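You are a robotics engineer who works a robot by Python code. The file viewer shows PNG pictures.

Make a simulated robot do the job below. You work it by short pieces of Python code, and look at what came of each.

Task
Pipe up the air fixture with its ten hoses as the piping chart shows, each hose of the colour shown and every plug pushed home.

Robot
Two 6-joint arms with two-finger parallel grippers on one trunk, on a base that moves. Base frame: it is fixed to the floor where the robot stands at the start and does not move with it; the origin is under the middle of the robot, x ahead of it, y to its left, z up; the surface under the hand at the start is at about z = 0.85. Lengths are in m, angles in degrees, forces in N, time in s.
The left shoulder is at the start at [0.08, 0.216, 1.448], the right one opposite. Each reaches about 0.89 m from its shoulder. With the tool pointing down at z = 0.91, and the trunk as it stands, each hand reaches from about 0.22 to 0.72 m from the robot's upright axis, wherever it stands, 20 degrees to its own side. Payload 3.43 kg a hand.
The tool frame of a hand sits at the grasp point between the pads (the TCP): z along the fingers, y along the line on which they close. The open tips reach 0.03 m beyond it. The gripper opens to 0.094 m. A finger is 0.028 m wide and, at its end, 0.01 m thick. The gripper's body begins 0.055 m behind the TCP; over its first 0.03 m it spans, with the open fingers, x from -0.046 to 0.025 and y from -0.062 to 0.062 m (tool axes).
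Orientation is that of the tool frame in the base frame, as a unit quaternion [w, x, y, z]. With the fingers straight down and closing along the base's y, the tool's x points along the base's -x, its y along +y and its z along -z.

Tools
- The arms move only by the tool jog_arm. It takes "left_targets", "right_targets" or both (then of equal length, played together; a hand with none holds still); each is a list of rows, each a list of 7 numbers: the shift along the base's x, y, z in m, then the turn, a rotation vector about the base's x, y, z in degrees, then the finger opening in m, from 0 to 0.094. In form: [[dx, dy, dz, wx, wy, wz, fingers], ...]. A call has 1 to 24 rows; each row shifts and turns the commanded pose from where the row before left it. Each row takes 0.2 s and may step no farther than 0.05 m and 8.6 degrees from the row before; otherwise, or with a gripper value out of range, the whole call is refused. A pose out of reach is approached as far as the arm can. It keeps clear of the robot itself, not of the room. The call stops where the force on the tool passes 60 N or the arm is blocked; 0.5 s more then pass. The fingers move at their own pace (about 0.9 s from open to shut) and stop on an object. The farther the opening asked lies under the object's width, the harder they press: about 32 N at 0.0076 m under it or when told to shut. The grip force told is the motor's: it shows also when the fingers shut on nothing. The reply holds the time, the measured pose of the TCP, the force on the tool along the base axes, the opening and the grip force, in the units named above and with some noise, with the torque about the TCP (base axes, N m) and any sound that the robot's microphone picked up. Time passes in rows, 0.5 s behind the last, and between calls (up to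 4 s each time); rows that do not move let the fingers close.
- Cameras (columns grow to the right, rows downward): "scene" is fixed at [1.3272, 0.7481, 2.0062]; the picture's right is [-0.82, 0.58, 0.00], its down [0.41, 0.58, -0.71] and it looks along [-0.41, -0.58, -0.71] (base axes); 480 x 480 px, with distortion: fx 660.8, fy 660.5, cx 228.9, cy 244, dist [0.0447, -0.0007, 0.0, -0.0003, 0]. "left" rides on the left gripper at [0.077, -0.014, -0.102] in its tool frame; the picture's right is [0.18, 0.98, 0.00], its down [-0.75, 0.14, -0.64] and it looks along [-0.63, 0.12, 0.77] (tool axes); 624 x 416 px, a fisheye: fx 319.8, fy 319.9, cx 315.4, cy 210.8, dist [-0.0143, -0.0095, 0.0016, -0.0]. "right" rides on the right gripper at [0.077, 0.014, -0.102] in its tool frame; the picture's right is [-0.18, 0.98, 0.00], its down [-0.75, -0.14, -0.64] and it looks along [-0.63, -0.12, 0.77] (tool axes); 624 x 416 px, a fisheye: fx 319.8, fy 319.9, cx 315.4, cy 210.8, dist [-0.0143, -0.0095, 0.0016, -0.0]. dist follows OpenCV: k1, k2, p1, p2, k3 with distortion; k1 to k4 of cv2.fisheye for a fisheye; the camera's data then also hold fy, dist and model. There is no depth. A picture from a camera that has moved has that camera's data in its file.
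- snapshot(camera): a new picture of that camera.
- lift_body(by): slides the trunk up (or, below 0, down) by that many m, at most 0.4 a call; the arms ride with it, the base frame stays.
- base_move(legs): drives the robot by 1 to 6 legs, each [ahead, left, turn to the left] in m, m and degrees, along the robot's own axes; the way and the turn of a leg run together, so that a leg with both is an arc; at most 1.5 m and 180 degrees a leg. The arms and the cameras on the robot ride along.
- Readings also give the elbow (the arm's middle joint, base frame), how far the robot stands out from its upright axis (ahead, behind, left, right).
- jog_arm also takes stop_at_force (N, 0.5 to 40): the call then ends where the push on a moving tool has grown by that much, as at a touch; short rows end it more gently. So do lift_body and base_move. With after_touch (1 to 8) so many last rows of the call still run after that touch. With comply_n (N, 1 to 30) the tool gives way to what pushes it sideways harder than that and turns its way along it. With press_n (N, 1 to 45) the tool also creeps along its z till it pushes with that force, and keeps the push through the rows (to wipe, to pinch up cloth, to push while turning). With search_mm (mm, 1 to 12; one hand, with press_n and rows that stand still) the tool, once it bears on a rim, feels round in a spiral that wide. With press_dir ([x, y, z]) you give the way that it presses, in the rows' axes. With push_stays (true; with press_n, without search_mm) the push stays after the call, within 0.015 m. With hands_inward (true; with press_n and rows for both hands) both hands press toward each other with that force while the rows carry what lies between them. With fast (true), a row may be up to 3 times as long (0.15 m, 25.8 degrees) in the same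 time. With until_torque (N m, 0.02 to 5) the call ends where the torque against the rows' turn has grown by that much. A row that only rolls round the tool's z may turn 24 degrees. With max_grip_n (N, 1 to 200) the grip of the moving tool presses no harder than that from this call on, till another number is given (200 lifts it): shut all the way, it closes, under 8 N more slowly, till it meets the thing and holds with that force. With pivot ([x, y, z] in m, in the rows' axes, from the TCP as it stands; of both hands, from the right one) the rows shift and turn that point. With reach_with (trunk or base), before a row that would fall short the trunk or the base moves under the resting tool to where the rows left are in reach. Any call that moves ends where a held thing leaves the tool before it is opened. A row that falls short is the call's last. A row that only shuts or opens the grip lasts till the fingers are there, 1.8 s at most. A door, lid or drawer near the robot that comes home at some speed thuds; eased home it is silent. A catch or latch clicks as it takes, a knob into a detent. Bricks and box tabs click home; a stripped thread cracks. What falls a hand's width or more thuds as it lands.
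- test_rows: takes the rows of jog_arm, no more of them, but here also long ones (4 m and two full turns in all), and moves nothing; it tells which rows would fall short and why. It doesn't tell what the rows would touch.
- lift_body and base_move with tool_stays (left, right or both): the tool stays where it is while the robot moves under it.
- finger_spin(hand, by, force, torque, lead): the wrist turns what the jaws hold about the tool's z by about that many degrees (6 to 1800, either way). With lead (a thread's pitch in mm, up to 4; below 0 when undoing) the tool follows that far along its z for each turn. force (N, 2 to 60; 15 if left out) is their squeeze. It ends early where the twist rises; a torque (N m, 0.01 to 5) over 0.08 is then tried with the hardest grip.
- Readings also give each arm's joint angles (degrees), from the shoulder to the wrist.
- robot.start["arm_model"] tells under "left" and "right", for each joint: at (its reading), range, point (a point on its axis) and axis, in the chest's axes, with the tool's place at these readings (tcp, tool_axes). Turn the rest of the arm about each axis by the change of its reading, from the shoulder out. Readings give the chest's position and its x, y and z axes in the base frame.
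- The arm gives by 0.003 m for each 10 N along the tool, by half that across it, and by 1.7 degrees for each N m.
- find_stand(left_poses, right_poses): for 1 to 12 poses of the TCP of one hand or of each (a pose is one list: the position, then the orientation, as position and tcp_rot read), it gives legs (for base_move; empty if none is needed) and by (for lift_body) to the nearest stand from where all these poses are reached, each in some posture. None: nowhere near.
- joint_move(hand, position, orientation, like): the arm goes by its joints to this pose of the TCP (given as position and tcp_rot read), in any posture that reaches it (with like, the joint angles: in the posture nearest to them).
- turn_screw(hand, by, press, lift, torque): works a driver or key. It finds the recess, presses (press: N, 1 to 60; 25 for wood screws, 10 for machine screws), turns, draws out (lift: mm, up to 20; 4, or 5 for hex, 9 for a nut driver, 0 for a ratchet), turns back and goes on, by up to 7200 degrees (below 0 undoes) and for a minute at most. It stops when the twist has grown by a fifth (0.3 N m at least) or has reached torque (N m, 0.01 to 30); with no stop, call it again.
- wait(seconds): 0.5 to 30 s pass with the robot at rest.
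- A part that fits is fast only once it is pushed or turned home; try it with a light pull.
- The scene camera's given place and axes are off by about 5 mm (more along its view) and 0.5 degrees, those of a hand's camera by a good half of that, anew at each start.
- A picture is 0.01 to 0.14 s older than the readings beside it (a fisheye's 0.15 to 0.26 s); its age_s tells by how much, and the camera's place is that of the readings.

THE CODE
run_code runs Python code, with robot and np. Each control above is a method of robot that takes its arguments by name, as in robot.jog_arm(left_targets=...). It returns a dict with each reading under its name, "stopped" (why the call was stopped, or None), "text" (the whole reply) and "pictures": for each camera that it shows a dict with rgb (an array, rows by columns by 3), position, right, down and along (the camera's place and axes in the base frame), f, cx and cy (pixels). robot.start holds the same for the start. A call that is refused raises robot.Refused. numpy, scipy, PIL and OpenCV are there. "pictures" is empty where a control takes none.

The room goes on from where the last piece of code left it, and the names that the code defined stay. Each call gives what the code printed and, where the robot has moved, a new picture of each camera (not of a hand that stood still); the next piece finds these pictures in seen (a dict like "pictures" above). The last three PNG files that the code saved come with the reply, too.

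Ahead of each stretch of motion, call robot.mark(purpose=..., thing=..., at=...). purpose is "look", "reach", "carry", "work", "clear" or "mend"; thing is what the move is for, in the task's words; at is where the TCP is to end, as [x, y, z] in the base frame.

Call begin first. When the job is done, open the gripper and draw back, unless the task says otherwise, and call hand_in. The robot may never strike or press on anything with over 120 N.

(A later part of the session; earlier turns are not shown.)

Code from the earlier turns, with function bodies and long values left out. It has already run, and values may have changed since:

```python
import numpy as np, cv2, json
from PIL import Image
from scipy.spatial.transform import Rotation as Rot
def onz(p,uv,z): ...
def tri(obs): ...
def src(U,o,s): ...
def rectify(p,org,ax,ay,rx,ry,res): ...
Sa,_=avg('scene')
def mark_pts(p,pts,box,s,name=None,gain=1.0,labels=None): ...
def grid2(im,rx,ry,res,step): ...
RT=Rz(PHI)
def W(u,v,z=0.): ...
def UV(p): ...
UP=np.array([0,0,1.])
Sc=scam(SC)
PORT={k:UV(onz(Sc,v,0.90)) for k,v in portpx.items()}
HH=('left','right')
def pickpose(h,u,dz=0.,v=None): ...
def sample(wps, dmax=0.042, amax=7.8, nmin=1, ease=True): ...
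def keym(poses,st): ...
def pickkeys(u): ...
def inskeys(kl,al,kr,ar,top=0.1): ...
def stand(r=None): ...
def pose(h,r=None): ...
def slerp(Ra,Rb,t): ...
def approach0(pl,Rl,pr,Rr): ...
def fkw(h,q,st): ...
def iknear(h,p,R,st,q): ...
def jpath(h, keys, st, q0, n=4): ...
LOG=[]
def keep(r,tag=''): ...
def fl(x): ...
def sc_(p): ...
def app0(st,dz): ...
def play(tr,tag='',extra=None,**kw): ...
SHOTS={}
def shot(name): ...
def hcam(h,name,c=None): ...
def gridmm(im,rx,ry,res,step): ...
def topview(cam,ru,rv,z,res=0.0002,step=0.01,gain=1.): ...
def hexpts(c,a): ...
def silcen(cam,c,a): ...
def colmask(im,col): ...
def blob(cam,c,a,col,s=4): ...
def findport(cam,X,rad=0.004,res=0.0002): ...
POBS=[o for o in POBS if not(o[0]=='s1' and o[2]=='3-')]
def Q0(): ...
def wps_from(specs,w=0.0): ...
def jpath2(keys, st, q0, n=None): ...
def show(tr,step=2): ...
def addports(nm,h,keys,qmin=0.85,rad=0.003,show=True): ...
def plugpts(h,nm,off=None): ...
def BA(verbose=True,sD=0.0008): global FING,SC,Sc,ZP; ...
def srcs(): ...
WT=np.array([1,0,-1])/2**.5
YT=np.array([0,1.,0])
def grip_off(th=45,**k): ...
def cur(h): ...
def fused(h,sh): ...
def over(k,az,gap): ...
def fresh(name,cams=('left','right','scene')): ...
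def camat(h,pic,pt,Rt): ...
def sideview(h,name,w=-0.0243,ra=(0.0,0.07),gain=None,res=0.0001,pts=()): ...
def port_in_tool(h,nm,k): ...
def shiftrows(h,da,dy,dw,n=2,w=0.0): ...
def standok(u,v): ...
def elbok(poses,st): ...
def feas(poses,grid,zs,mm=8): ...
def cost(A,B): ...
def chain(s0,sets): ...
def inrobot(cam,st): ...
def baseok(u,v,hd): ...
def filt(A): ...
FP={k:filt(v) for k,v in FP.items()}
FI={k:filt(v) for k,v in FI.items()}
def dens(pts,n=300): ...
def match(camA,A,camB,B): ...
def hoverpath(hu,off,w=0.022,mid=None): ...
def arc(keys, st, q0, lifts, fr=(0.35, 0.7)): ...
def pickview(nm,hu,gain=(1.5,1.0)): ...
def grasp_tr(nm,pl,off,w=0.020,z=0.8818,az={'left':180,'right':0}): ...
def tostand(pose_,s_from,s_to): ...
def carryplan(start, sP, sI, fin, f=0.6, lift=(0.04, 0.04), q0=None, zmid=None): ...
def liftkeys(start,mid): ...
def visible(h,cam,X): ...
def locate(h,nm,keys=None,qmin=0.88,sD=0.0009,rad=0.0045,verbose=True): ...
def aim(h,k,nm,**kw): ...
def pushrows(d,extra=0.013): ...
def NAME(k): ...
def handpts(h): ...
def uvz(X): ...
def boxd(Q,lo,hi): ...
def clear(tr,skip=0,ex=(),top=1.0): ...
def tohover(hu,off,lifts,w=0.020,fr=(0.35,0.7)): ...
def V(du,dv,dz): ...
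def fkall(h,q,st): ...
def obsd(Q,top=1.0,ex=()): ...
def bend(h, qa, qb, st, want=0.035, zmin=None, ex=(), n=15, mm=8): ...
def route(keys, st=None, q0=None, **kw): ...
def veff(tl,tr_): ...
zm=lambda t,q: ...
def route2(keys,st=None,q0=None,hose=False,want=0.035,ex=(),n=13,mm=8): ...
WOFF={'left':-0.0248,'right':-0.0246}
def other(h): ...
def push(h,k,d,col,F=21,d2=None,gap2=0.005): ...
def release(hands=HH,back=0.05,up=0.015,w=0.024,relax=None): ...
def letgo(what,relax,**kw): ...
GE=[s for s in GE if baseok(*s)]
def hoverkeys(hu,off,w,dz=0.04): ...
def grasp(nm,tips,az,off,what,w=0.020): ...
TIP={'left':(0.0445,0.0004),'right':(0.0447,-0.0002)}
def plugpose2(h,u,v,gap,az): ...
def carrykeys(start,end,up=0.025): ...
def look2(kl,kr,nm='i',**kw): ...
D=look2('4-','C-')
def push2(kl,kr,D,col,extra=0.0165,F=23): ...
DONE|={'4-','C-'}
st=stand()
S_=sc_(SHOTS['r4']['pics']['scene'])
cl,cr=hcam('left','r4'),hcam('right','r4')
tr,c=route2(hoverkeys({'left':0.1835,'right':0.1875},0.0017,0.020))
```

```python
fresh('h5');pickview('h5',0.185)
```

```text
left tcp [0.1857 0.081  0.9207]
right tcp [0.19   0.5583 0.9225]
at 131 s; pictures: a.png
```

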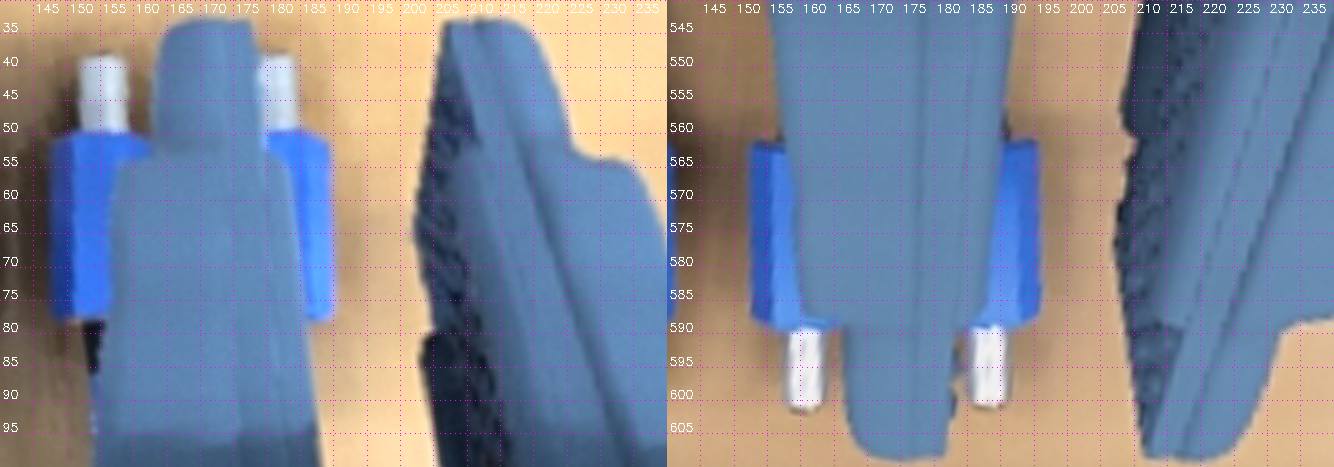

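```python
S_=sc_(SHOTS['r4']['pics']['scene']);cl=hcam('left','r4')
A=[src(u,(150,220),6) for u in[(488,265),(470,215),(410,175),(330,160),(250,185),(195,250),(187,320),(220,410),(290,490),(370,560),(460,620),(540,690),(595,745)]]
B=[src(u,(100,0),4) for u in[(233,180),(222,250),(240,345),(300,450),(400,545),(510,600),(620,620),(720,612),(800,585),(870,520),(915,410),(935,260),(955,20)]]
print(np.round(match(S_,A,cl,B)[::3],3))
r=grasp('h5',{'left':(0.1816,0.0382),'right':(0.1879,0.6013)},{'left':180,'right':0},0.0017,'blue hose')
```

```text
[[0.341 0.336 0.948]
 [0.357 0.338 0.995]
 [0.378 0.355 1.016]
 [0.416 0.356 1.042]
 [0.456 0.348 1.057]
 [0.49  0.33  1.062]
 [0.511 0.304 1.06 ]
 [0.523 0.276 1.057]
 [0.525 0.249 1.052]
 [0.523 0.225 1.043]
 [0.517 0.203 1.033]
 [0.508 0.183 1.019]
 [0.497 0.167 0.996]
 [0.487 0.151 0.968]]
grasp t=133.5 stopped=None
  left uvz=[0.1839 0.0839 0.8819] F=[-0.2, -0.1, -0.3] w=0.0145 g=32.0 q=[ -6.   7.  75. -42. -99. -69.]
  right uvz=[0.1891 0.5557 0.8824] F=[0.4, 0.0, 0.5] w=0.0145 g=32.1 q=[-26.  26.  48. -44. -86. -71.]
  stand=[-0.3119  0.2752 75.2249  1.4634]
  left_mean force: [0.15, -0.23, 0.53]
  right_mean force: [-0.1, 0.18, 0.23]
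  left joints allow a turn about the tool's z of: [100.0, -240.0]
  right joints allow a turn about the tool's z of: [240.0, -100.0]
  stops so far: 1
{'left': np.float64(-0.024600000000000028), 'right': np.float64(-0.02485)}
at 134 s; pictures: scene, right, left, b.png
```

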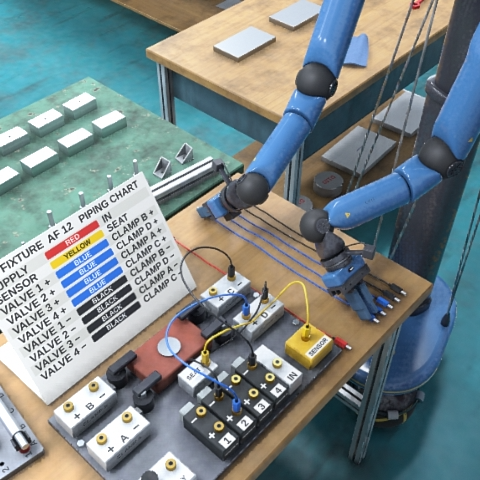

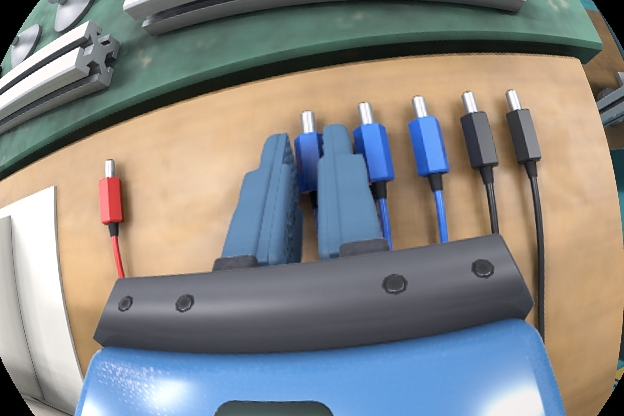

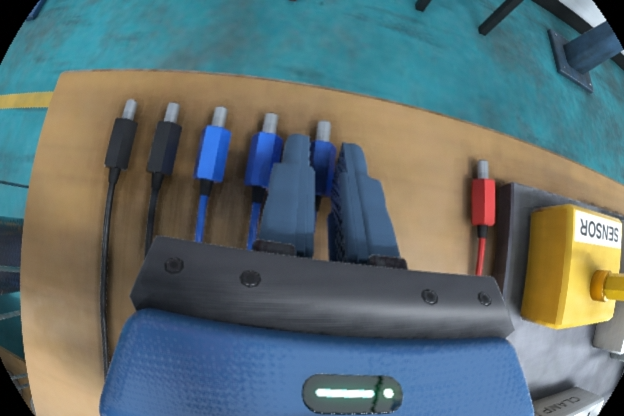

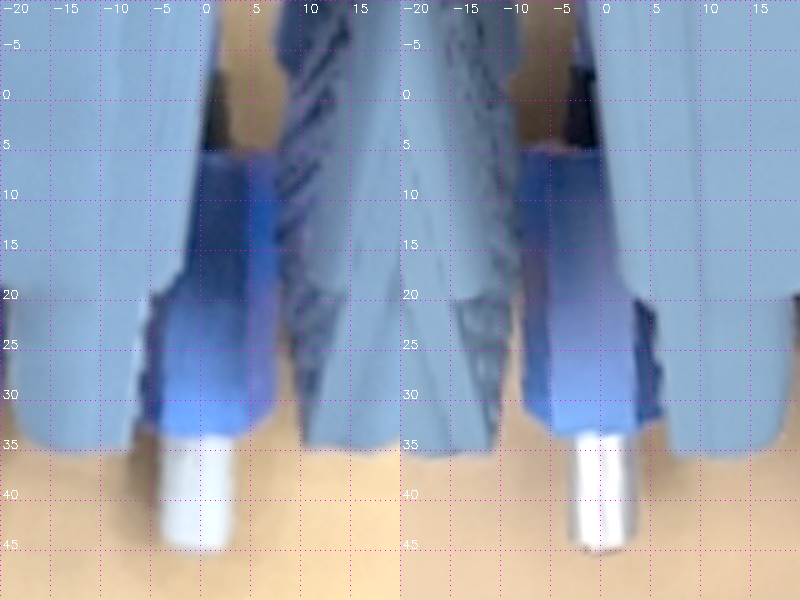

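```python
TIP={'left':(0.0450,-0.0004),'right':(0.0454,0.0001)}
st=stand();zI=1.31;dzT=st[3]-zI
b=0.06*np.array([np.sin(np.radians(135)),np.cos(np.radians(135))])
fin={'left':plugpose2('left',*PORT['4+'][:2],0.014,30),'right':plugpose2('right',*(PORT['C+'][:2]-b),0.014,135)}
HZ=[1.02]
tr,c=route2(carrykeys({h:cur(h) for h in HH},{h:(fin[h][0]+UP*dzT,fin[h][1]) for h in HH},0.03),hose=True)
print(clear({h:(np.array([fin[h][0]]),Rot.from_matrix([fin[h][1]]),0) for h in HH}))
assert c['m']>4 and c['gap']>0.15
robot.mark(purpose='carry',thing='blue hose to VALVE 4 + and CLAMP C +',at=fl(fin['left'][0]))
r=play(tr,'carry')
```

```text
hose bottom [[0.187, 0.837], [0.206, 0.876], [0.231, 0.935], [0.273, 0.99], [0.326, 1.029], [0.379, 1.039], [0.421, 1.029]]
17 {'m': np.float64(7.66), 'mm': {'left': np.float64(8.0), 'right': np.float64(8.0)}, 'jump': np.float64(16.4), 'gap': np.float64(0.17), 'elb': np.float64(1.11), 'sing': np.float64(79.99), 'qe': {'left': array([ 28.,  44.,  60.,  43., -88., -68.]), 'right': array([-15.,  32.,  82.,  30., -80., -40.])}}
0 [0.184 0.069 0.858] [0.189 0.571 0.858] span 0.502
3 [0.204 0.077 0.928] [0.195 0.54  0.935] span 0.463
6 [0.241 0.082 1.001] [0.207 0.494 1.01 ] span 0.414
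9 [0.29  0.087 1.059] [0.237 0.458 1.069] span 0.375
12 [0.36  0.089 1.101] [0.284 0.423 1.114] span 0.343
15 [0.472 0.094 1.112] [0.35  0.383 1.113] span 0.314
16 [0.485 0.097 1.109] [0.357 0.379 1.11 ] span 0.310
{'left': {'table': 0.056, 'fix': 0.08, 'chart': 0.323, 'plug': ('SENSOR', 0.073)}, 'right': {'table': 0.062, 'fix': 0.153, 'chart': 0.107, 'plug': ('C-', 0.098)}}
{'left': {'table': np.float64(0.075), 'fix': np.float64(0.025), 'chart': np.float64(0.313), 'plug': ('4-', np.float64(0.023))}, 'right': {'table': np.float64(0.075), 'fix': np.float64(0.028), 'chart': np.float64(0.052), 'plug': ('C-', np.float64(0.014))}}
carry t=137.2 stopped=None
  left uvz=[0.4733 0.0739 1.1244] F=[0.8, 0.2, 0.5] w=0.0145 g=32.8 q=[ 28.  44.  60.  42. -89. -68.]
  right uvz=[0.3398 0.3955 1.1249] F=[-0.4, 0.0, 0.9] w=0.0144 g=32.0 q=[-15.  32.  83.  30. -80. -40.]
  stand=[-0.3119  0.2752 75.2191  1.4634]
  left joints allow a turn about the tool's z of: [100.0, -240.0]
  right joints allow a turn about the tool's z of: [210.0, -130.0]
  stops so far: 1
at 138 s; pictures: scene, right, left
```

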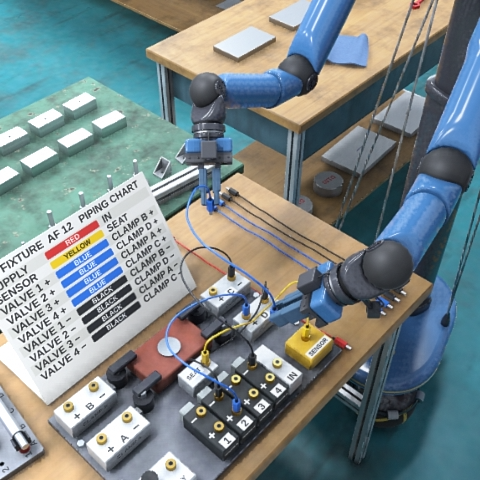

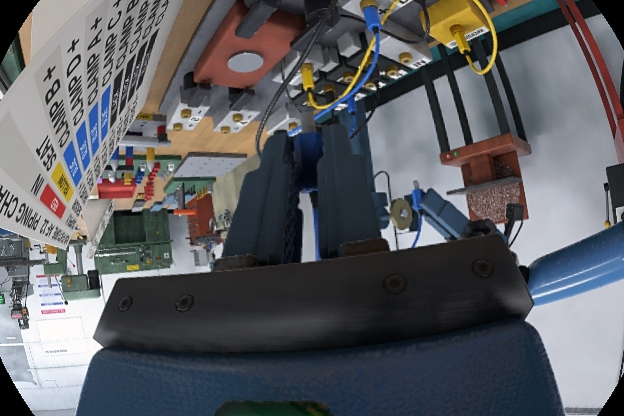

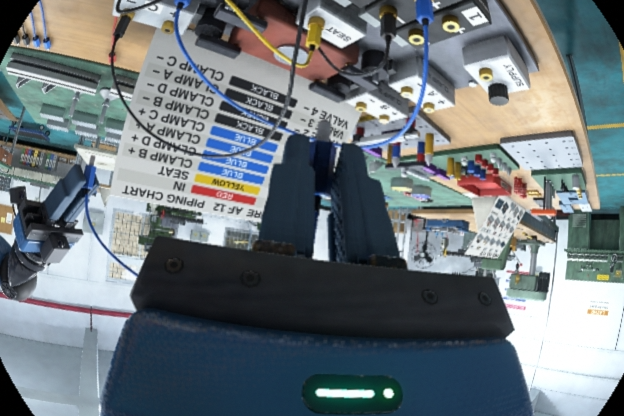

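```python
r=keep(robot.lift_body(by=-dzT),'trunk')
p,R=cur('right');pt,Rt=plugpose2('right',*PORT['C+'][:2],0.011,135)
tr=sample({'right':[(p,R,0.),(pt,Rt,0.)]},dmax=0.022)
r=play(tr,'in')
```

```text
trunk t=140.4 stopped=None
  left uvz=[0.4731 0.0745 0.9718] F=[0.1, -0.6, 0.0] w=0.0145 g=32.5 q=[ 28.  44.  60.  42. -88. -69.]
  right uvz=[0.339  0.3969 0.971 ] F=[1.0, 0.2, -0.5] w=0.0144 g=32.1 q=[-15.  32.  82.  30. -80. -41.]
  stand=[-0.3114  0.275  75.2191  1.3116]
  stops so far: 1
in t=142.1 stopped=None
  left uvz=[0.474  0.0754 0.9706] F=[-0.3, 0.0, 1.0] w=0.0145 g=31.4 q=[ 28.  44.  60.  42. -88. -69.]
  right uvz=[0.3825 0.3539 0.9686] F=[-0.4, -0.5, -0.5] w=0.0144 g=32.0 q=[-20.  39.  69.  29. -73. -40.]
  stand=[-0.3111  0.2751 75.2191  1.3115]
  right joints allow a turn about the tool's z of: [210.0, -130.0]
  stops so far: 1
at 142 s; pictures: scene, right, left
```

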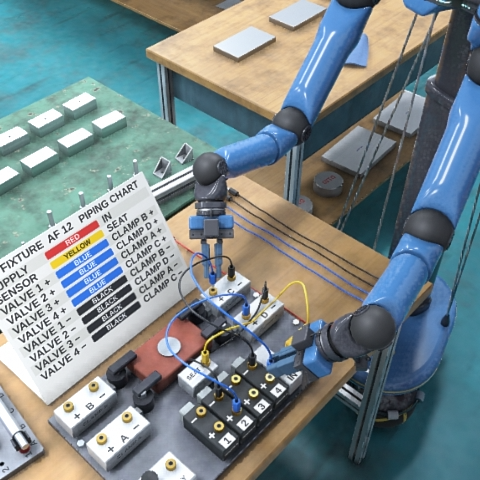

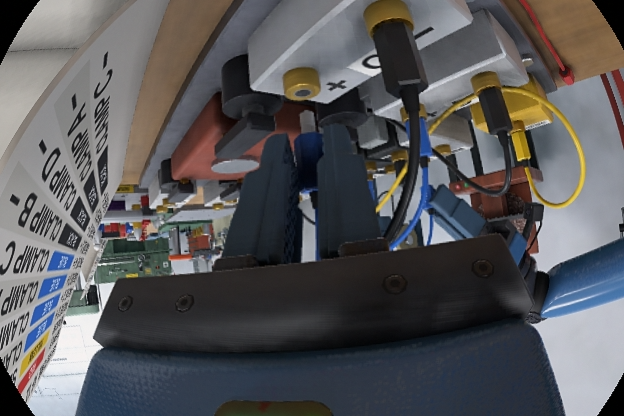

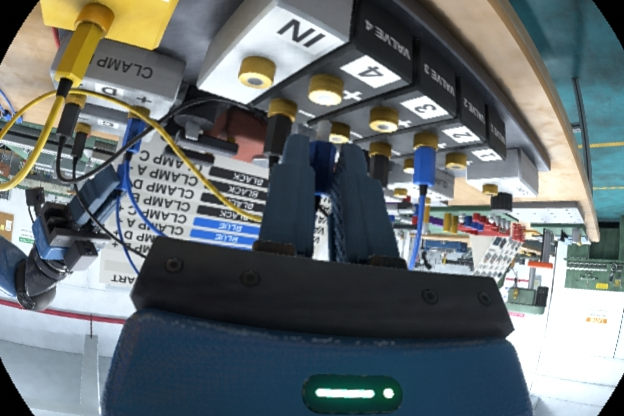

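```python
D=look2('4+','C+')
mark_pts(sc_(seen['scene']),[],(130,200,330,420),5,'b.png',gain=1.1)
```

```text
left ports [('IN', 0.94), ('3+', 0.93)] res [-0.2  0.   0.2 -0. ] d mm [-1.3  0.9  0.7 -0.   0.2  0.2]
   left 4+ tip->port (u,v,z) mm [ -0.4   2.1 -13.8] port a,y,w [ 58.8  -1.8 -26.3] tilt [-0.   0.4]
right ports [('C+', 0.96)] res [ 0. -0.] d mm [-0.8  0.4 -0.4  0.   0.1  0. ]
   right C+ tip->port (u,v,z) mm [  0.3   0.1 -10.2] port a,y,w [ 55.6  -0.2 -25. ] tilt [-0.2  0. ]
at 142 s; pictures: a.png, b.png
```

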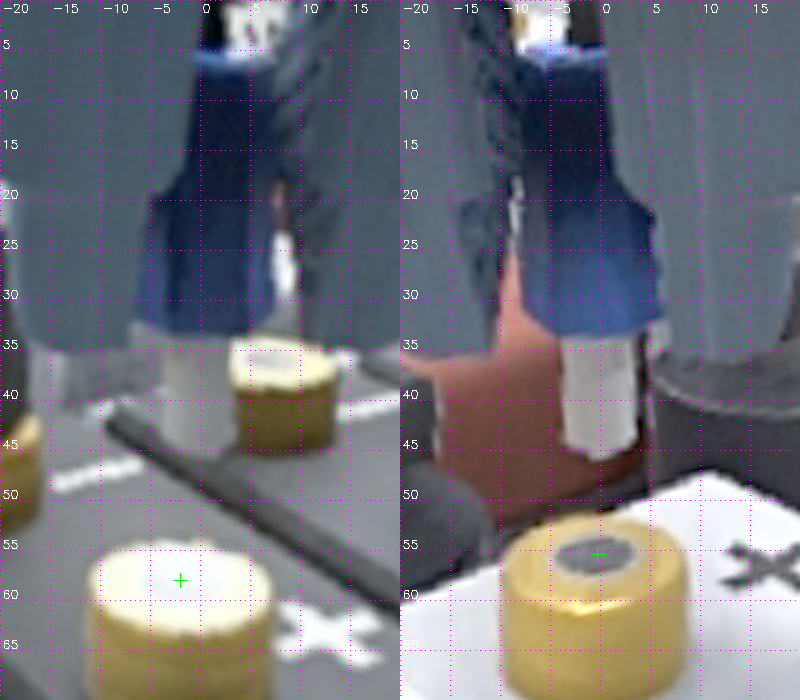

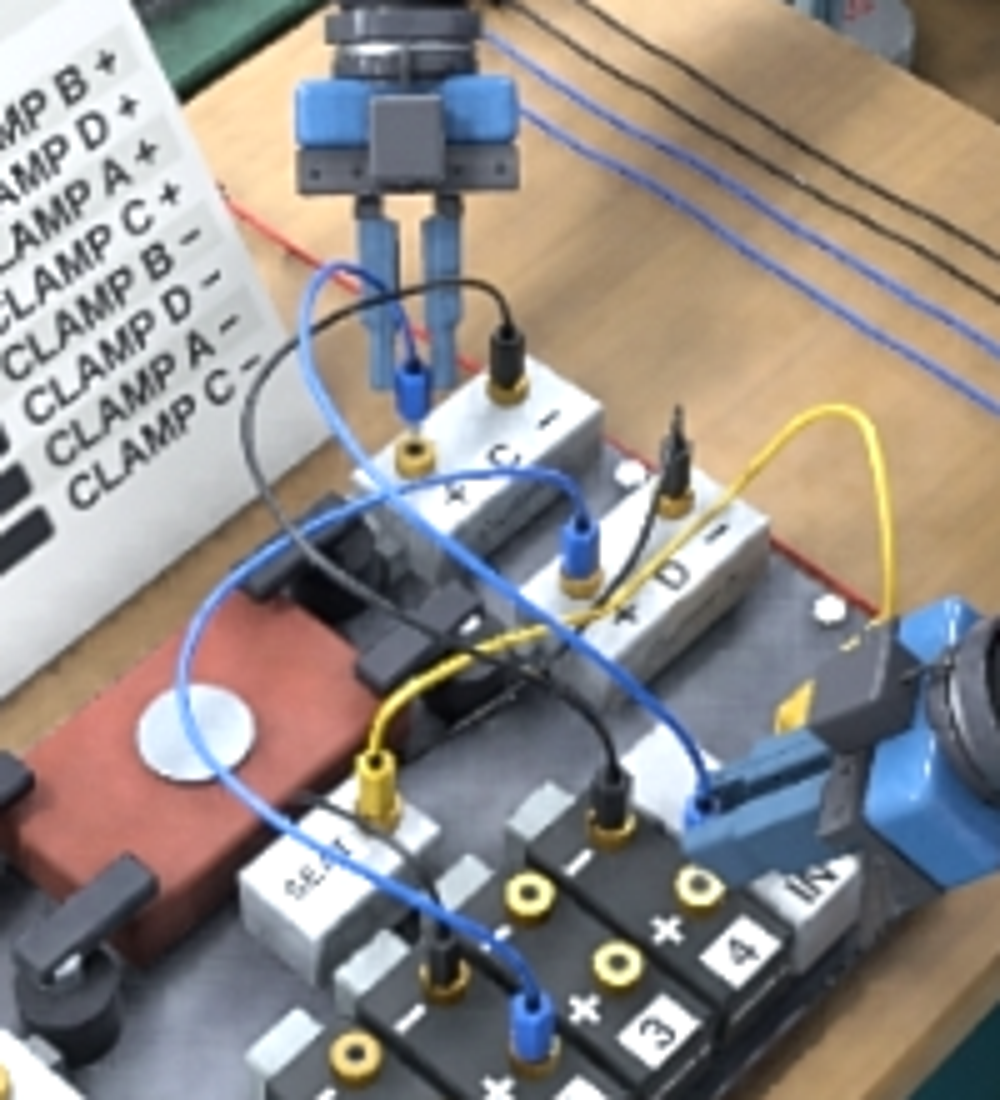

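```python
D['left']=D['left']+cur('left')[1]@(WT*0.0005-YT*0.0003)
r=push2('4+','C+',D,'blue')
```

```text
push t=144.9 stopped=None
  left uvz=[0.4716 0.0761 0.9442] F=[-0.1, 0.9, 21.4] w=0.0145 g=32.0 q=[ 28.  43.  55.  44. -84. -73.]
  right uvz=[0.3819 0.3537 0.9429] F=[1.1, 0.7, 15.1] w=0.0144 g=32.0 q=[-19.  38.  64.  31. -67. -44.]
  stand=[-0.3168  0.2751 75.2191  1.3131]
  left joints allow a turn about the tool's z of: [100.0, -240.0]
  right joints allow a turn about the tool's z of: [210.0, -130.0]
  heard: snap, snap
  stops so far: 1
  home z [0.9435, 0.9439] torque [[-0.41, -0.28, 0.05], [0.21, -0.2, -0.04]]
at 145 s; pictures: scene, right, left, a.png
```

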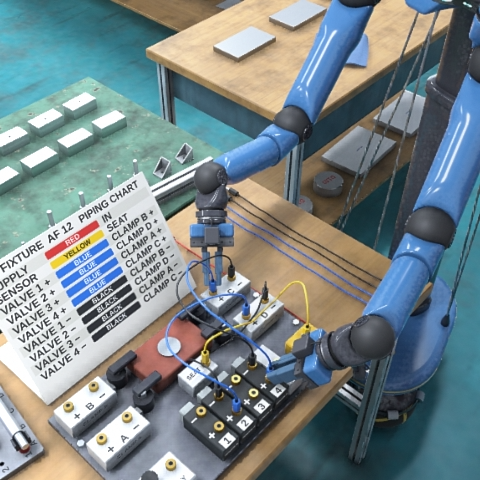

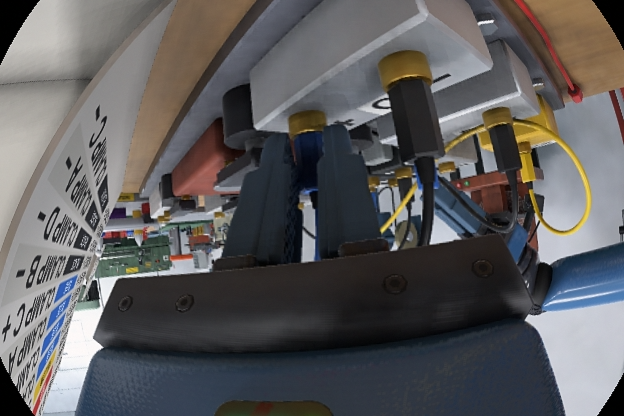

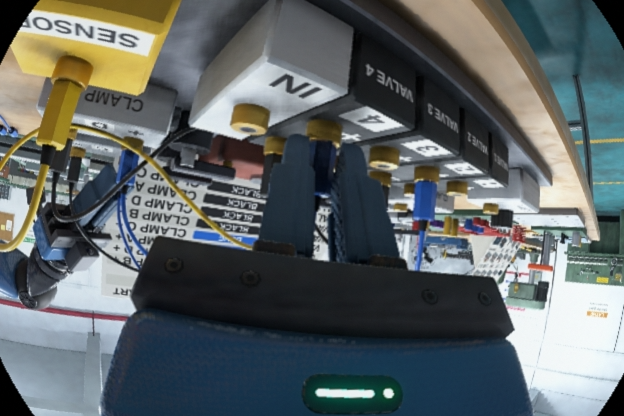

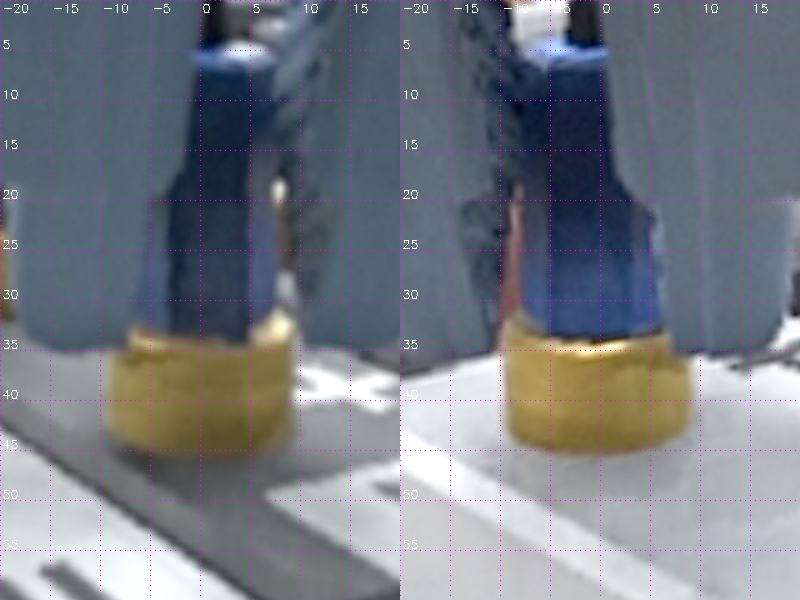

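```python
DONE|={'4+','C+'}
r=letgo('blue hose',{'left':0.0145,'right':0.014},back=0.07,up=0.005)
# SUPPLY knob and far ports from pictures already taken
for i,(tag,rr) in enumerate(LOG):
    if tag in('trunk','carry') and 'left' in rr.get('pictures',{}): print(i,tag,rr['time_s'])
S0_=sc_(Sa);cl=hcam('left','r4')
mark_pts(cl,[W(*PORT[k]) for k in('SUPPLY','A+','A-','B+','B-')],(420,0,624,150),6,'a.png',gain=1.2)
mark_pts(S0_,[W(*PORT['SUPPLY'])],(0,370,210,480),6,'b.png')
```

```text
release t=146.8 stopped=None
  left uvz=[0.4457 0.0337 0.9968] F=[0.4, -0.1, 0.3] w=0.0233 g=0.0 q=[ 33.  42.  68.  44. -96. -67.]
  right uvz=[0.3467 0.3888 0.9958] F=[-0.9, 1.0, 0.1] w=0.0236 g=0.0 q=[-16.  34.  83.  30. -82. -38.]
  stand=[-0.3107  0.2753 75.2191  1.3119]
  left joints allow a turn about the tool's z of: [100.0, -240.0]
  right joints allow a turn about the tool's z of: [210.0, -130.0]
  stops so far: 1
at 147 s; pictures: scene, right, left, a.png, b.png
```

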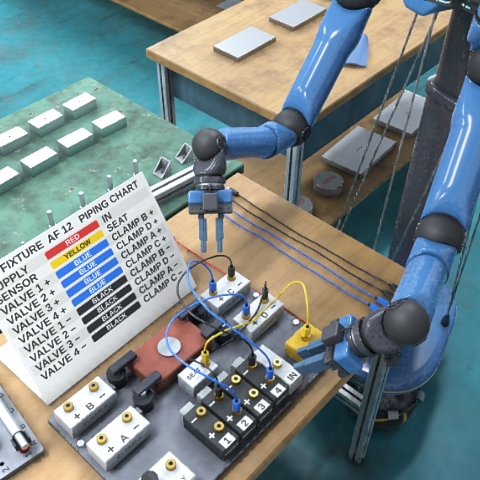

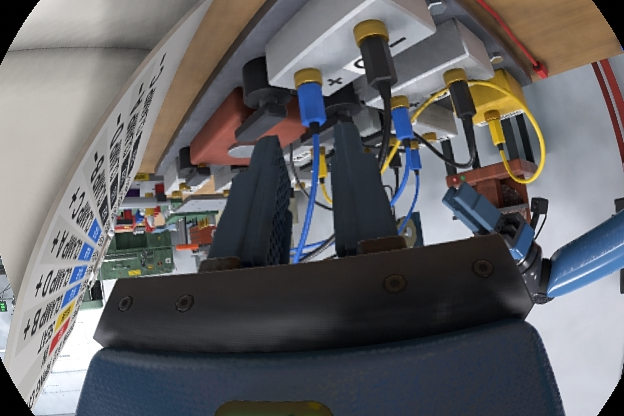

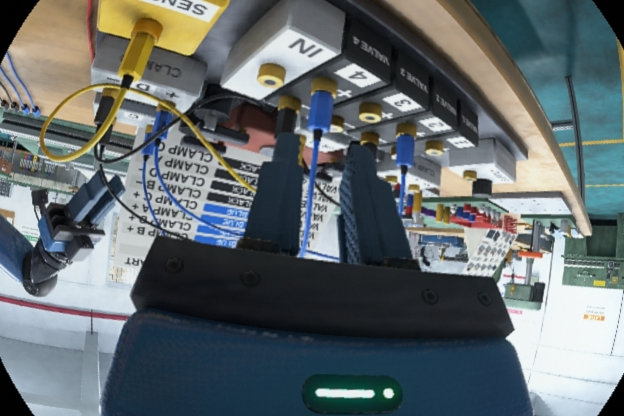

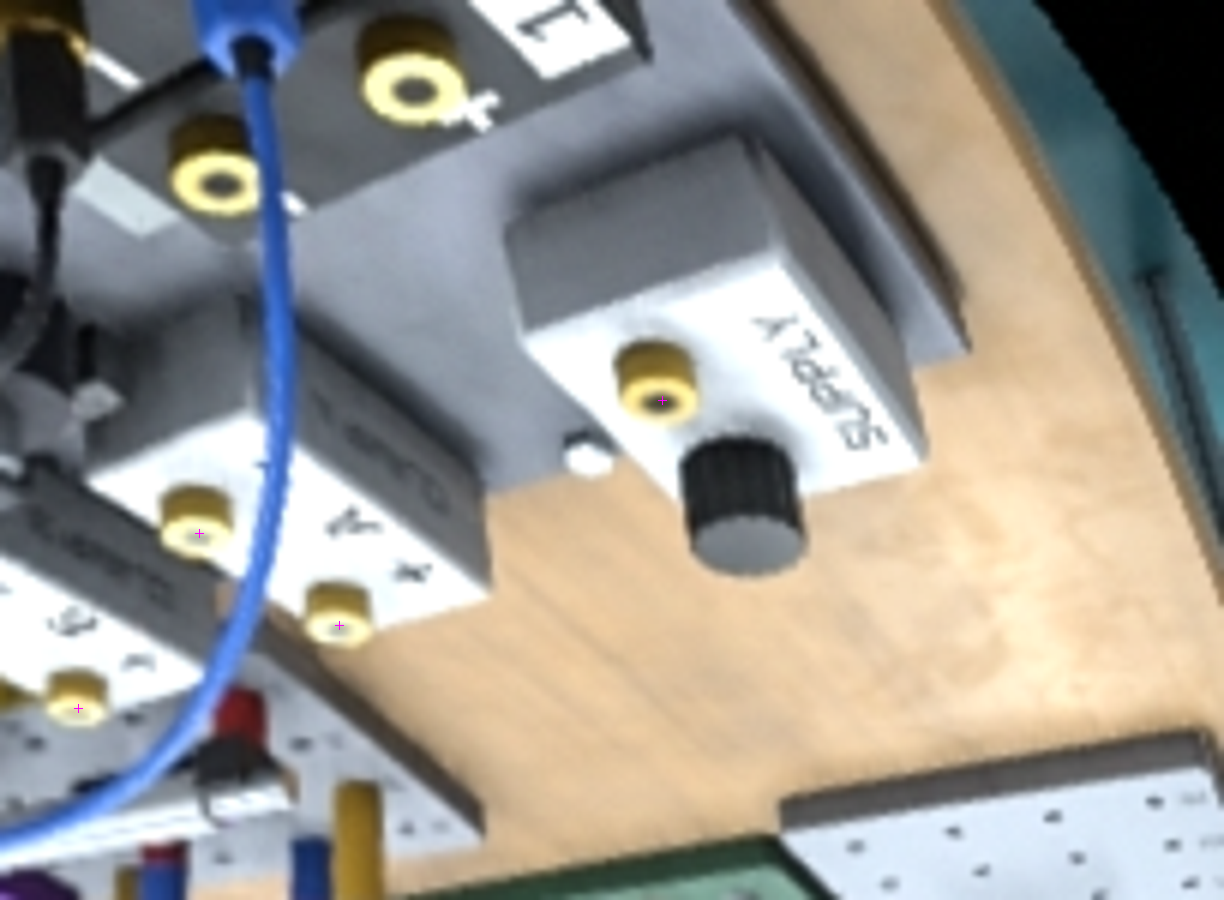

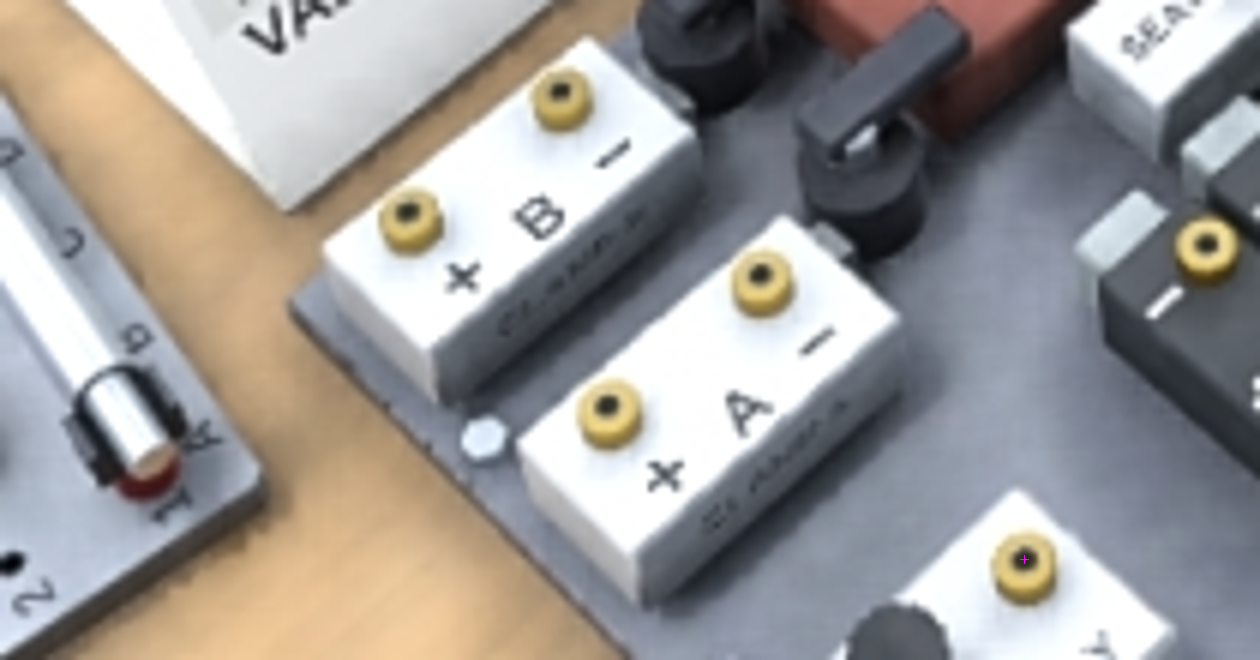

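```python
for n,a,b in[('knob',(747,545),(897,648)),('supply',(660,401),(1024,560)),('bar end',(275,800),(150,450))]:
    X,e=tri([(cl,src(a,(420,0),6)),(S0_,src(b,(0,370),6))]);print(n,UV(X),e)
PORT['SUPPLY']=UV(onz(Sc,[o[3] for o in POBS if o[2]=='SUPPLY'][0],0.9122));print(PORT['SUPPLY'])
GF=[(float(u),float(v),hd) for u in np.arange(0.2,0.7,0.05) for v in(-0.34,-0.37) for hd in range(-10,41,5)]
ZH=[1.44,1.46,1.48,1.5]
JOBS={'3-':('A-',-45,'3-',10),'1-':('B-',-45,'1-',-10),'3+':('A+',-55,'3+',0),'1+':('B+',-55,'1+',-10),'red':('SUPPLY',0,'IN',10)}
for k,j in JOBS.items():
    A=feas(inskeys(*j,0.15),GF,ZH,12);FI[k]=A
    for z in ZH:
        B=A[A[:,3]==z]
        if len(B): print(k,z,B[np.argsort(B[:,0]-0.003*B[:,2]-0.002*B[:,4])[:2]].tolist())
for hu in(0.076,0.103,0.131,0.158):
    A=feas(pickkeys(hu),GE,ZH,9);FP[hu]=A;print(hu,A[np.argsort(A[:,1]+0.003*A[:,2]-0.5*A[:,0]-0.005*A[:,4])[:4]].round(3).tolist())
```

```text
knob [0.7853 0.1094 0.9247] [array([ 0.1, -0.1]), array([-0.1, -0.1])]
supply [0.739  0.1075 0.9129] [array([ 0.2, -0.2]), array([-0.1, -0.2])]
bar end [0.8905 0.3295 0.907 ] [array([ 1. , -0.7]), array([-0.4, -1.4])]
[0.7387 0.1076 0.9122]
3- 1.44 [[0.25, -0.34, 15.0, 1.44, 13.130987626506943], [0.25, -0.34, 10.0, 1.44, 15.655902389233674]]
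3- 1.46 [[0.25, -0.34, 10.0, 1.46, 13.32123297994255], [0.25, -0.34, 5.0, 1.46, 15.622648391418949]]
3- 1.48 [[0.25, -0.34, 0.0, 1.48, 15.774842170582659], [0.3, -0.34, 15.0, 1.48, 16.17317163812912]]
3- 1.5 [[0.3, -0.34, 10.0, 1.5, 15.519382623943365], [0.3, -0.34, 5.0, 1.5, 20.268173237492874]]
1- 1.44 [[0.35, -0.34, 5.0, 1.44, 16.673986120039807], [0.39999999999999997, -0.34, 10.0, 1.44, 17.721579094790258]]
1- 1.46 [[0.39999999999999997, -0.34, 5.0, 1.46, 22.097287452469203], [0.39999999999999997, -0.34, 10.0, 1.46, 12.192884905151438]]
1- 1.48 [[0.39999999999999997, -0.34, 0.0, 1.48, 22.65075791693517], [0.39999999999999997, -0.34, 5.0, 1.48, 13.791718957373512]]
1- 1.5 [[0.39999999999999997, -0.34, 0.0, 1.5, 13.414198784663931], [0.44999999999999996, -0.34, 0.0, 1.5, 24.952786430360185]]
3+ 1.44 [[0.39999999999999997, -0.34, 20.0, 1.44, 14.883433222908607], [0.35, -0.37, 5.0, 1.44, 12.320121266914846]]
3+ 1.46 [[0.39999999999999997, -0.34, 15.0, 1.46, 15.865539814374387], [0.39999999999999997, -0.37, 10.0, 1.46, 14.717839326128065]]
3+ 1.48 [[0.39999999999999997, -0.34, 10.0, 1.48, 15.85166964602962], [0.44999999999999996, -0.34, 20.0, 1.48, 17.73814334810708]]
3+ 1.5 [[0.39999999999999997, -0.34, 5.0, 1.5, 15.976248907196563], [0.44999999999999996, -0.34, 15.0, 1.5, 18.884084493495585]]
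1+ 1.44 [[0.39999999999999997, -0.34, -10.0, 1.44, 13.958901187881793], [0.44999999999999996, -0.34, 0.0, 1.44, 15.84506562437069]]
1+ 1.46 [[0.44999999999999996, -0.34, -5.0, 1.46, 18.709520737743006], [0.44999999999999996, -0.34, -10.0, 1.46, 16.509266606594394]]
1+ 1.48 [[0.44999999999999996, -0.34, -10.0, 1.48, 16.8495300660652], [0.49999999999999994, -0.34, 0.0, 1.48, 16.01855921074265]]
1+ 1.5 [[0.49999999999999994, -0.34, -5.0, 1.5, 15.04089412699129], [0.49999999999999994, -0.34, -10.0, 1.5, 21.99539015268227]]
red 1.44 [[0.2, -0.37, 40.0, 1.44, 19.482978113529825], [0.2, -0.34, 40.0, 1.44, 16.736019881978947]]
red 1.46 [[0.2, -0.37, 40.0, 1.46, 22.351621478439725], [0.2, -0.34, 40.0, 1.46, 19.546736164913042]]
red 1.48 [[0.2, -0.37, 40.0, 1.48, 25.204663199743308], [0.2, -0.34, 40.0, 1.48, 22.34287784901457]]
red 1.5 [[0.2, -0.37, 40.0, 1.5, 27.892928951992978], [0.2, -0.34, 40.0, 1.5, 25.120767721151807]]
0.076 [[-0.36, 0.25, 55.0, 1.48, 9.397], [-0.335, 0.25, 60.0, 1.5, 9.312], [-0.435, 0.15, 80.0, 1.5, 10.899], [-0.36, 0.275, 50.0, 1.44, 10.319]]
0.103 [[-0.335, 0.25, 60.0, 1.5, 10.607], [-0.41, 0.15, 80.0, 1.5, 9.623], [-0.385, 0.15, 85.0, 1.5, 10.03], [-0.36, 0.15, 90.0, 1.5, 10.015]]
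0.131 [[-0.36, 0.125, 80.0, 1.5, 9.077], [-0.385, 0.175, 80.0, 1.5, 12.093], [-0.36, 0.175, 80.0, 1.5, 9.35], [-0.36, 0.175, 85.0, 1.5, 11.135]]
0.158 [[-0.36, 0.175, 80.0, 1.5, 12.331], [-0.335, 0.175, 80.0, 1.5, 9.556], [-0.335, 0.175, 85.0, 1.5, 11.372], [-0.335, 0.2, 75.0, 1.5, 9.285]]
at 147 s; pictures: none, as the robot has not moved
```

```python
robot.mark(purpose='reach',thing='black hose',at=fl(pickpose('left',0.076)[0]))
r=keep(robot.lift_body(by=1.502-stand()[3]),'trunk')
EXTRA=[((0.29,0.11,0.8),(0.36,0.24,1.0)),((0.36,0.12,0.8),(0.62,0.38,1.10)),((0.77,0.095,0.8),(0.80,0.125,0.926)),((0.87,0.3,0.8),(1.2,0.6,0.94))]
tr,c=route2(hoverkeys({'left':0.0735,'right':0.078},-0.0017,0.020))
assert c['m']>4 and c['gap']>0.15
r=play(tr,'hover')
```

```text
trunk t=149.7 stopped=None
  left uvz=[0.4471 0.0334 1.185 ] F=[-0.2, -0.3, -0.7] w=0.0233 g=0.1 q=[ 33.  42.  68.  44. -96. -67.]
  right uvz=[0.3471 0.3886 1.1852] F=[0.5, -0.7, -0.3] w=0.0236 g=0.0 q=[-16.  34.  83.  30. -82. -38.]
  stand=[-0.3097  0.2751 75.2191  1.5004]
  stops so far: 1
15 {'m': np.float64(7.95), 'mm': {'left': np.float64(8.0), 'right': np.float64(17.0)}, 'jump': np.float64(8.15), 'gap': np.float64(0.19), 'elb': np.float64(1.14), 'sing': np.float64(81.96), 'qe': {'left': array([ -15.,  -10.,   94.,  -40., -106.,  -64.]), 'right': array([-29.,   4.,  79., -44., -95., -75.])}}
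0 [0.459 0.055 1.17 ] [0.364 0.371 1.17 ] span 0.331
3 [0.378 0.064 1.092] [0.306 0.415 1.097] span 0.358
6 [0.29  0.067 1.018] [0.242 0.462 1.028] span 0.397
9 [0.204 0.069 0.964] [0.178 0.507 0.972] span 0.438
12 [0.114 0.073 0.917] [0.11  0.552 0.92 ] span 0.479
14 [0.072 0.068 0.897] [0.076 0.573 0.897] span 0.506
{'left': {'table': 0.025, 'fix': 0.085, 'chart': 0.359, 'plug': ('SENSOR', 0.055)}, 'right': {'table': 0.025, 'fix': 0.158, 'chart': 0.111, 'plug': ('C-', 0.113)}}
hover t=152.9 stopped=None
  left uvz=[0.0702 0.0824 0.9235] F=[1.2, -0.2, 0.0] w=0.0205 g=0.0 q=[ -15.  -10.   94.  -40. -106.  -64.]
  right uvz=[0.0762 0.5587 0.9226] F=[0.2, 0.7, -0.4] w=0.0196 g=0.1 q=[-29.   4.  78. -44. -95. -75.]
  stand=[-0.311   0.275  75.2252  1.5004]
  left joints allow a turn about the tool's z of: [100.0, -230.0]
  right joints allow a turn about the tool's z of: [240.0, -90.0]
  stops so far: 1
at 153 s; pictures: scene, right, left
```

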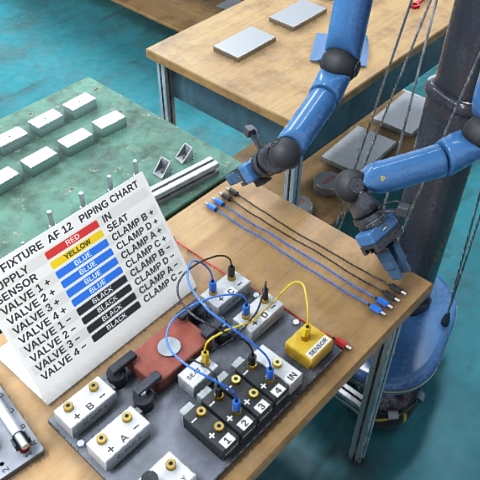

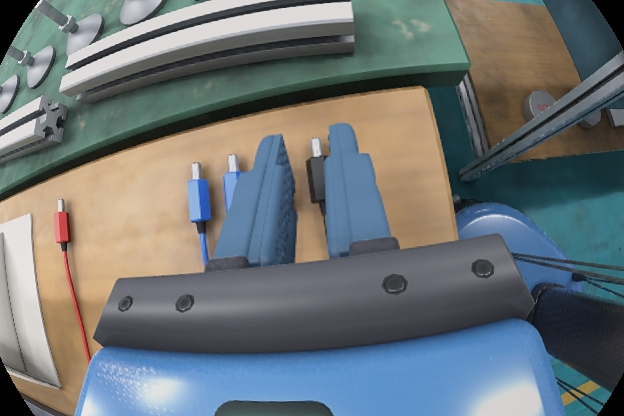

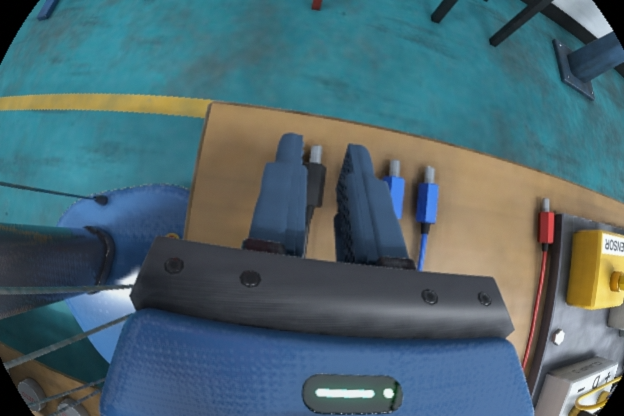

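```python
fresh('h6');pickview('h6',0.085)
mark_pts(sc_(SHOTS['h6']['pics']['scene']),[],(130,230,350,430),5,'b.png',gain=1.1)
```

```text
left tcp [0.0699 0.0821 0.9235]
right tcp [0.0761 0.5588 0.9228]
at 153 s; pictures: a.png, b.png
```

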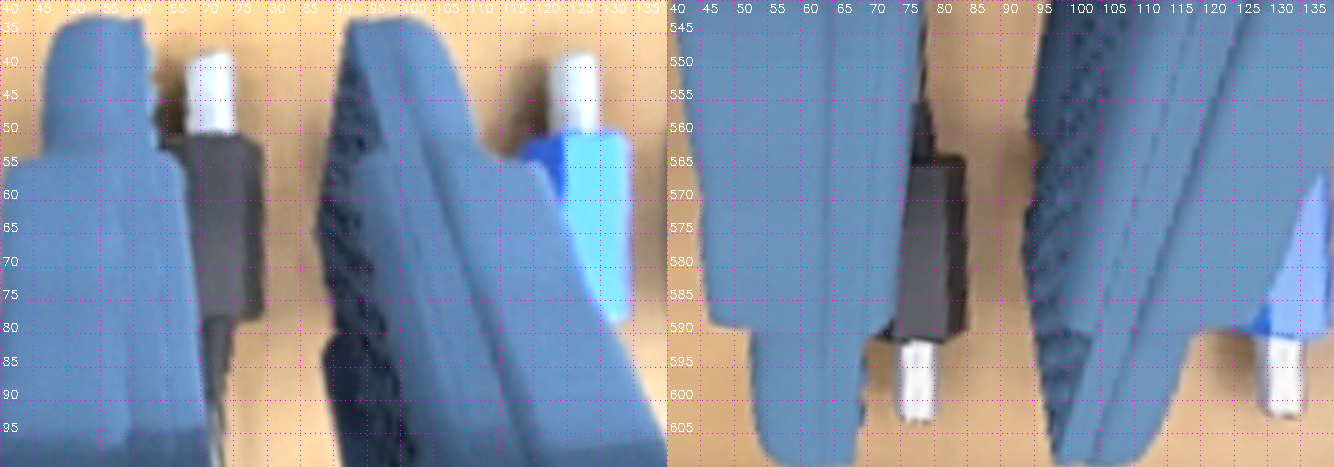

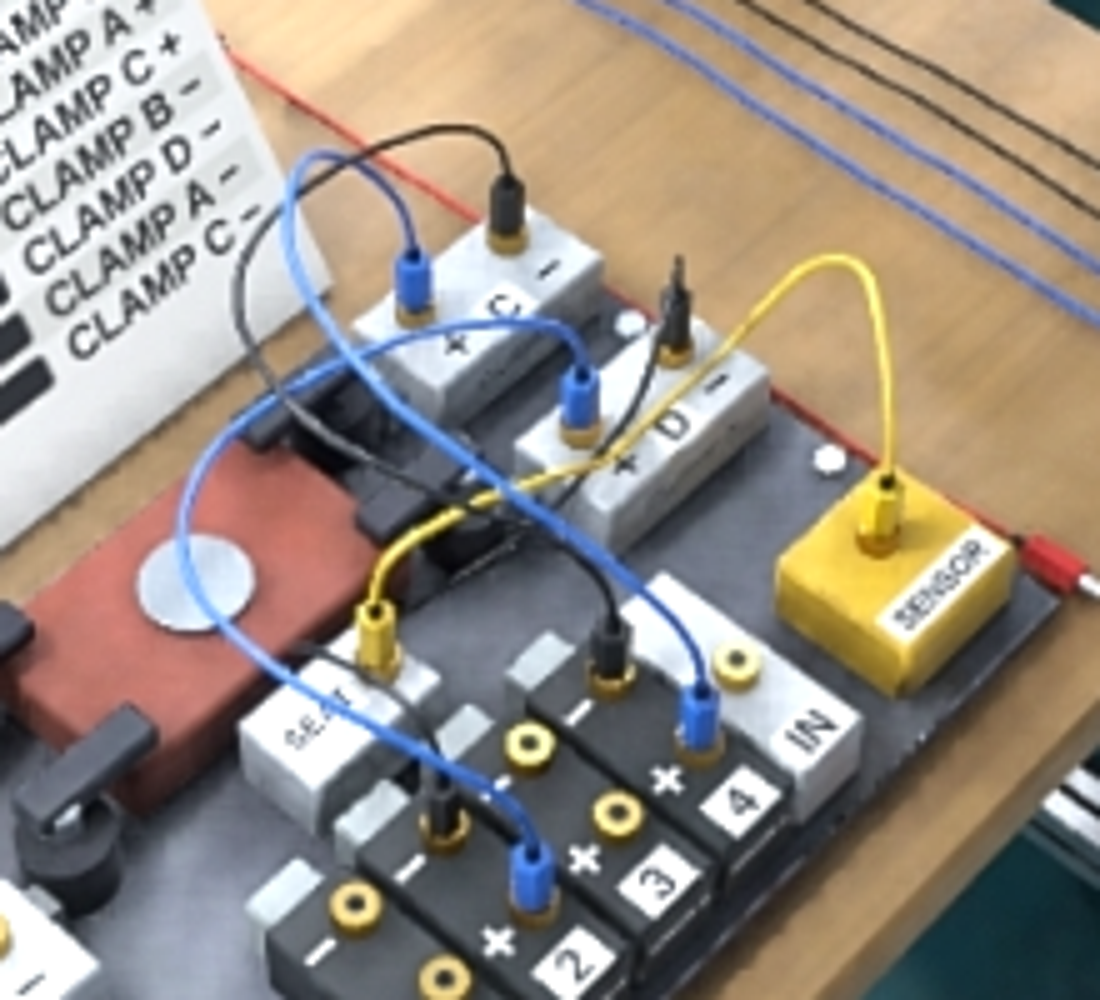

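```python
def floorview(cam,z=0.):
    ru=(-1.0,1.6);rv=(-1.6,0.2);im=rectify(cam,W(0,0,z),RT[:,0],-RT[:,1],ru,rv,0.004)
    return grid2(im,ru,rv,0.004,0.2)
ims=[floorview(hcam('left',n)) for n in('h6','s1','h1')]+[floorview(hcam('right','c2'))]
Image.fromarray(np.vstack([np.hstack(ims[:2]),np.hstack(ims[2:])])).save('a.png')
Image.fromarray(np.hstack([mark_pts(hcam('right',n),[],(400,0,624,330),3) for n in('r4','c2')])).save('b.png')
```

```text
at 153 s; pictures: a.png, b.png
```

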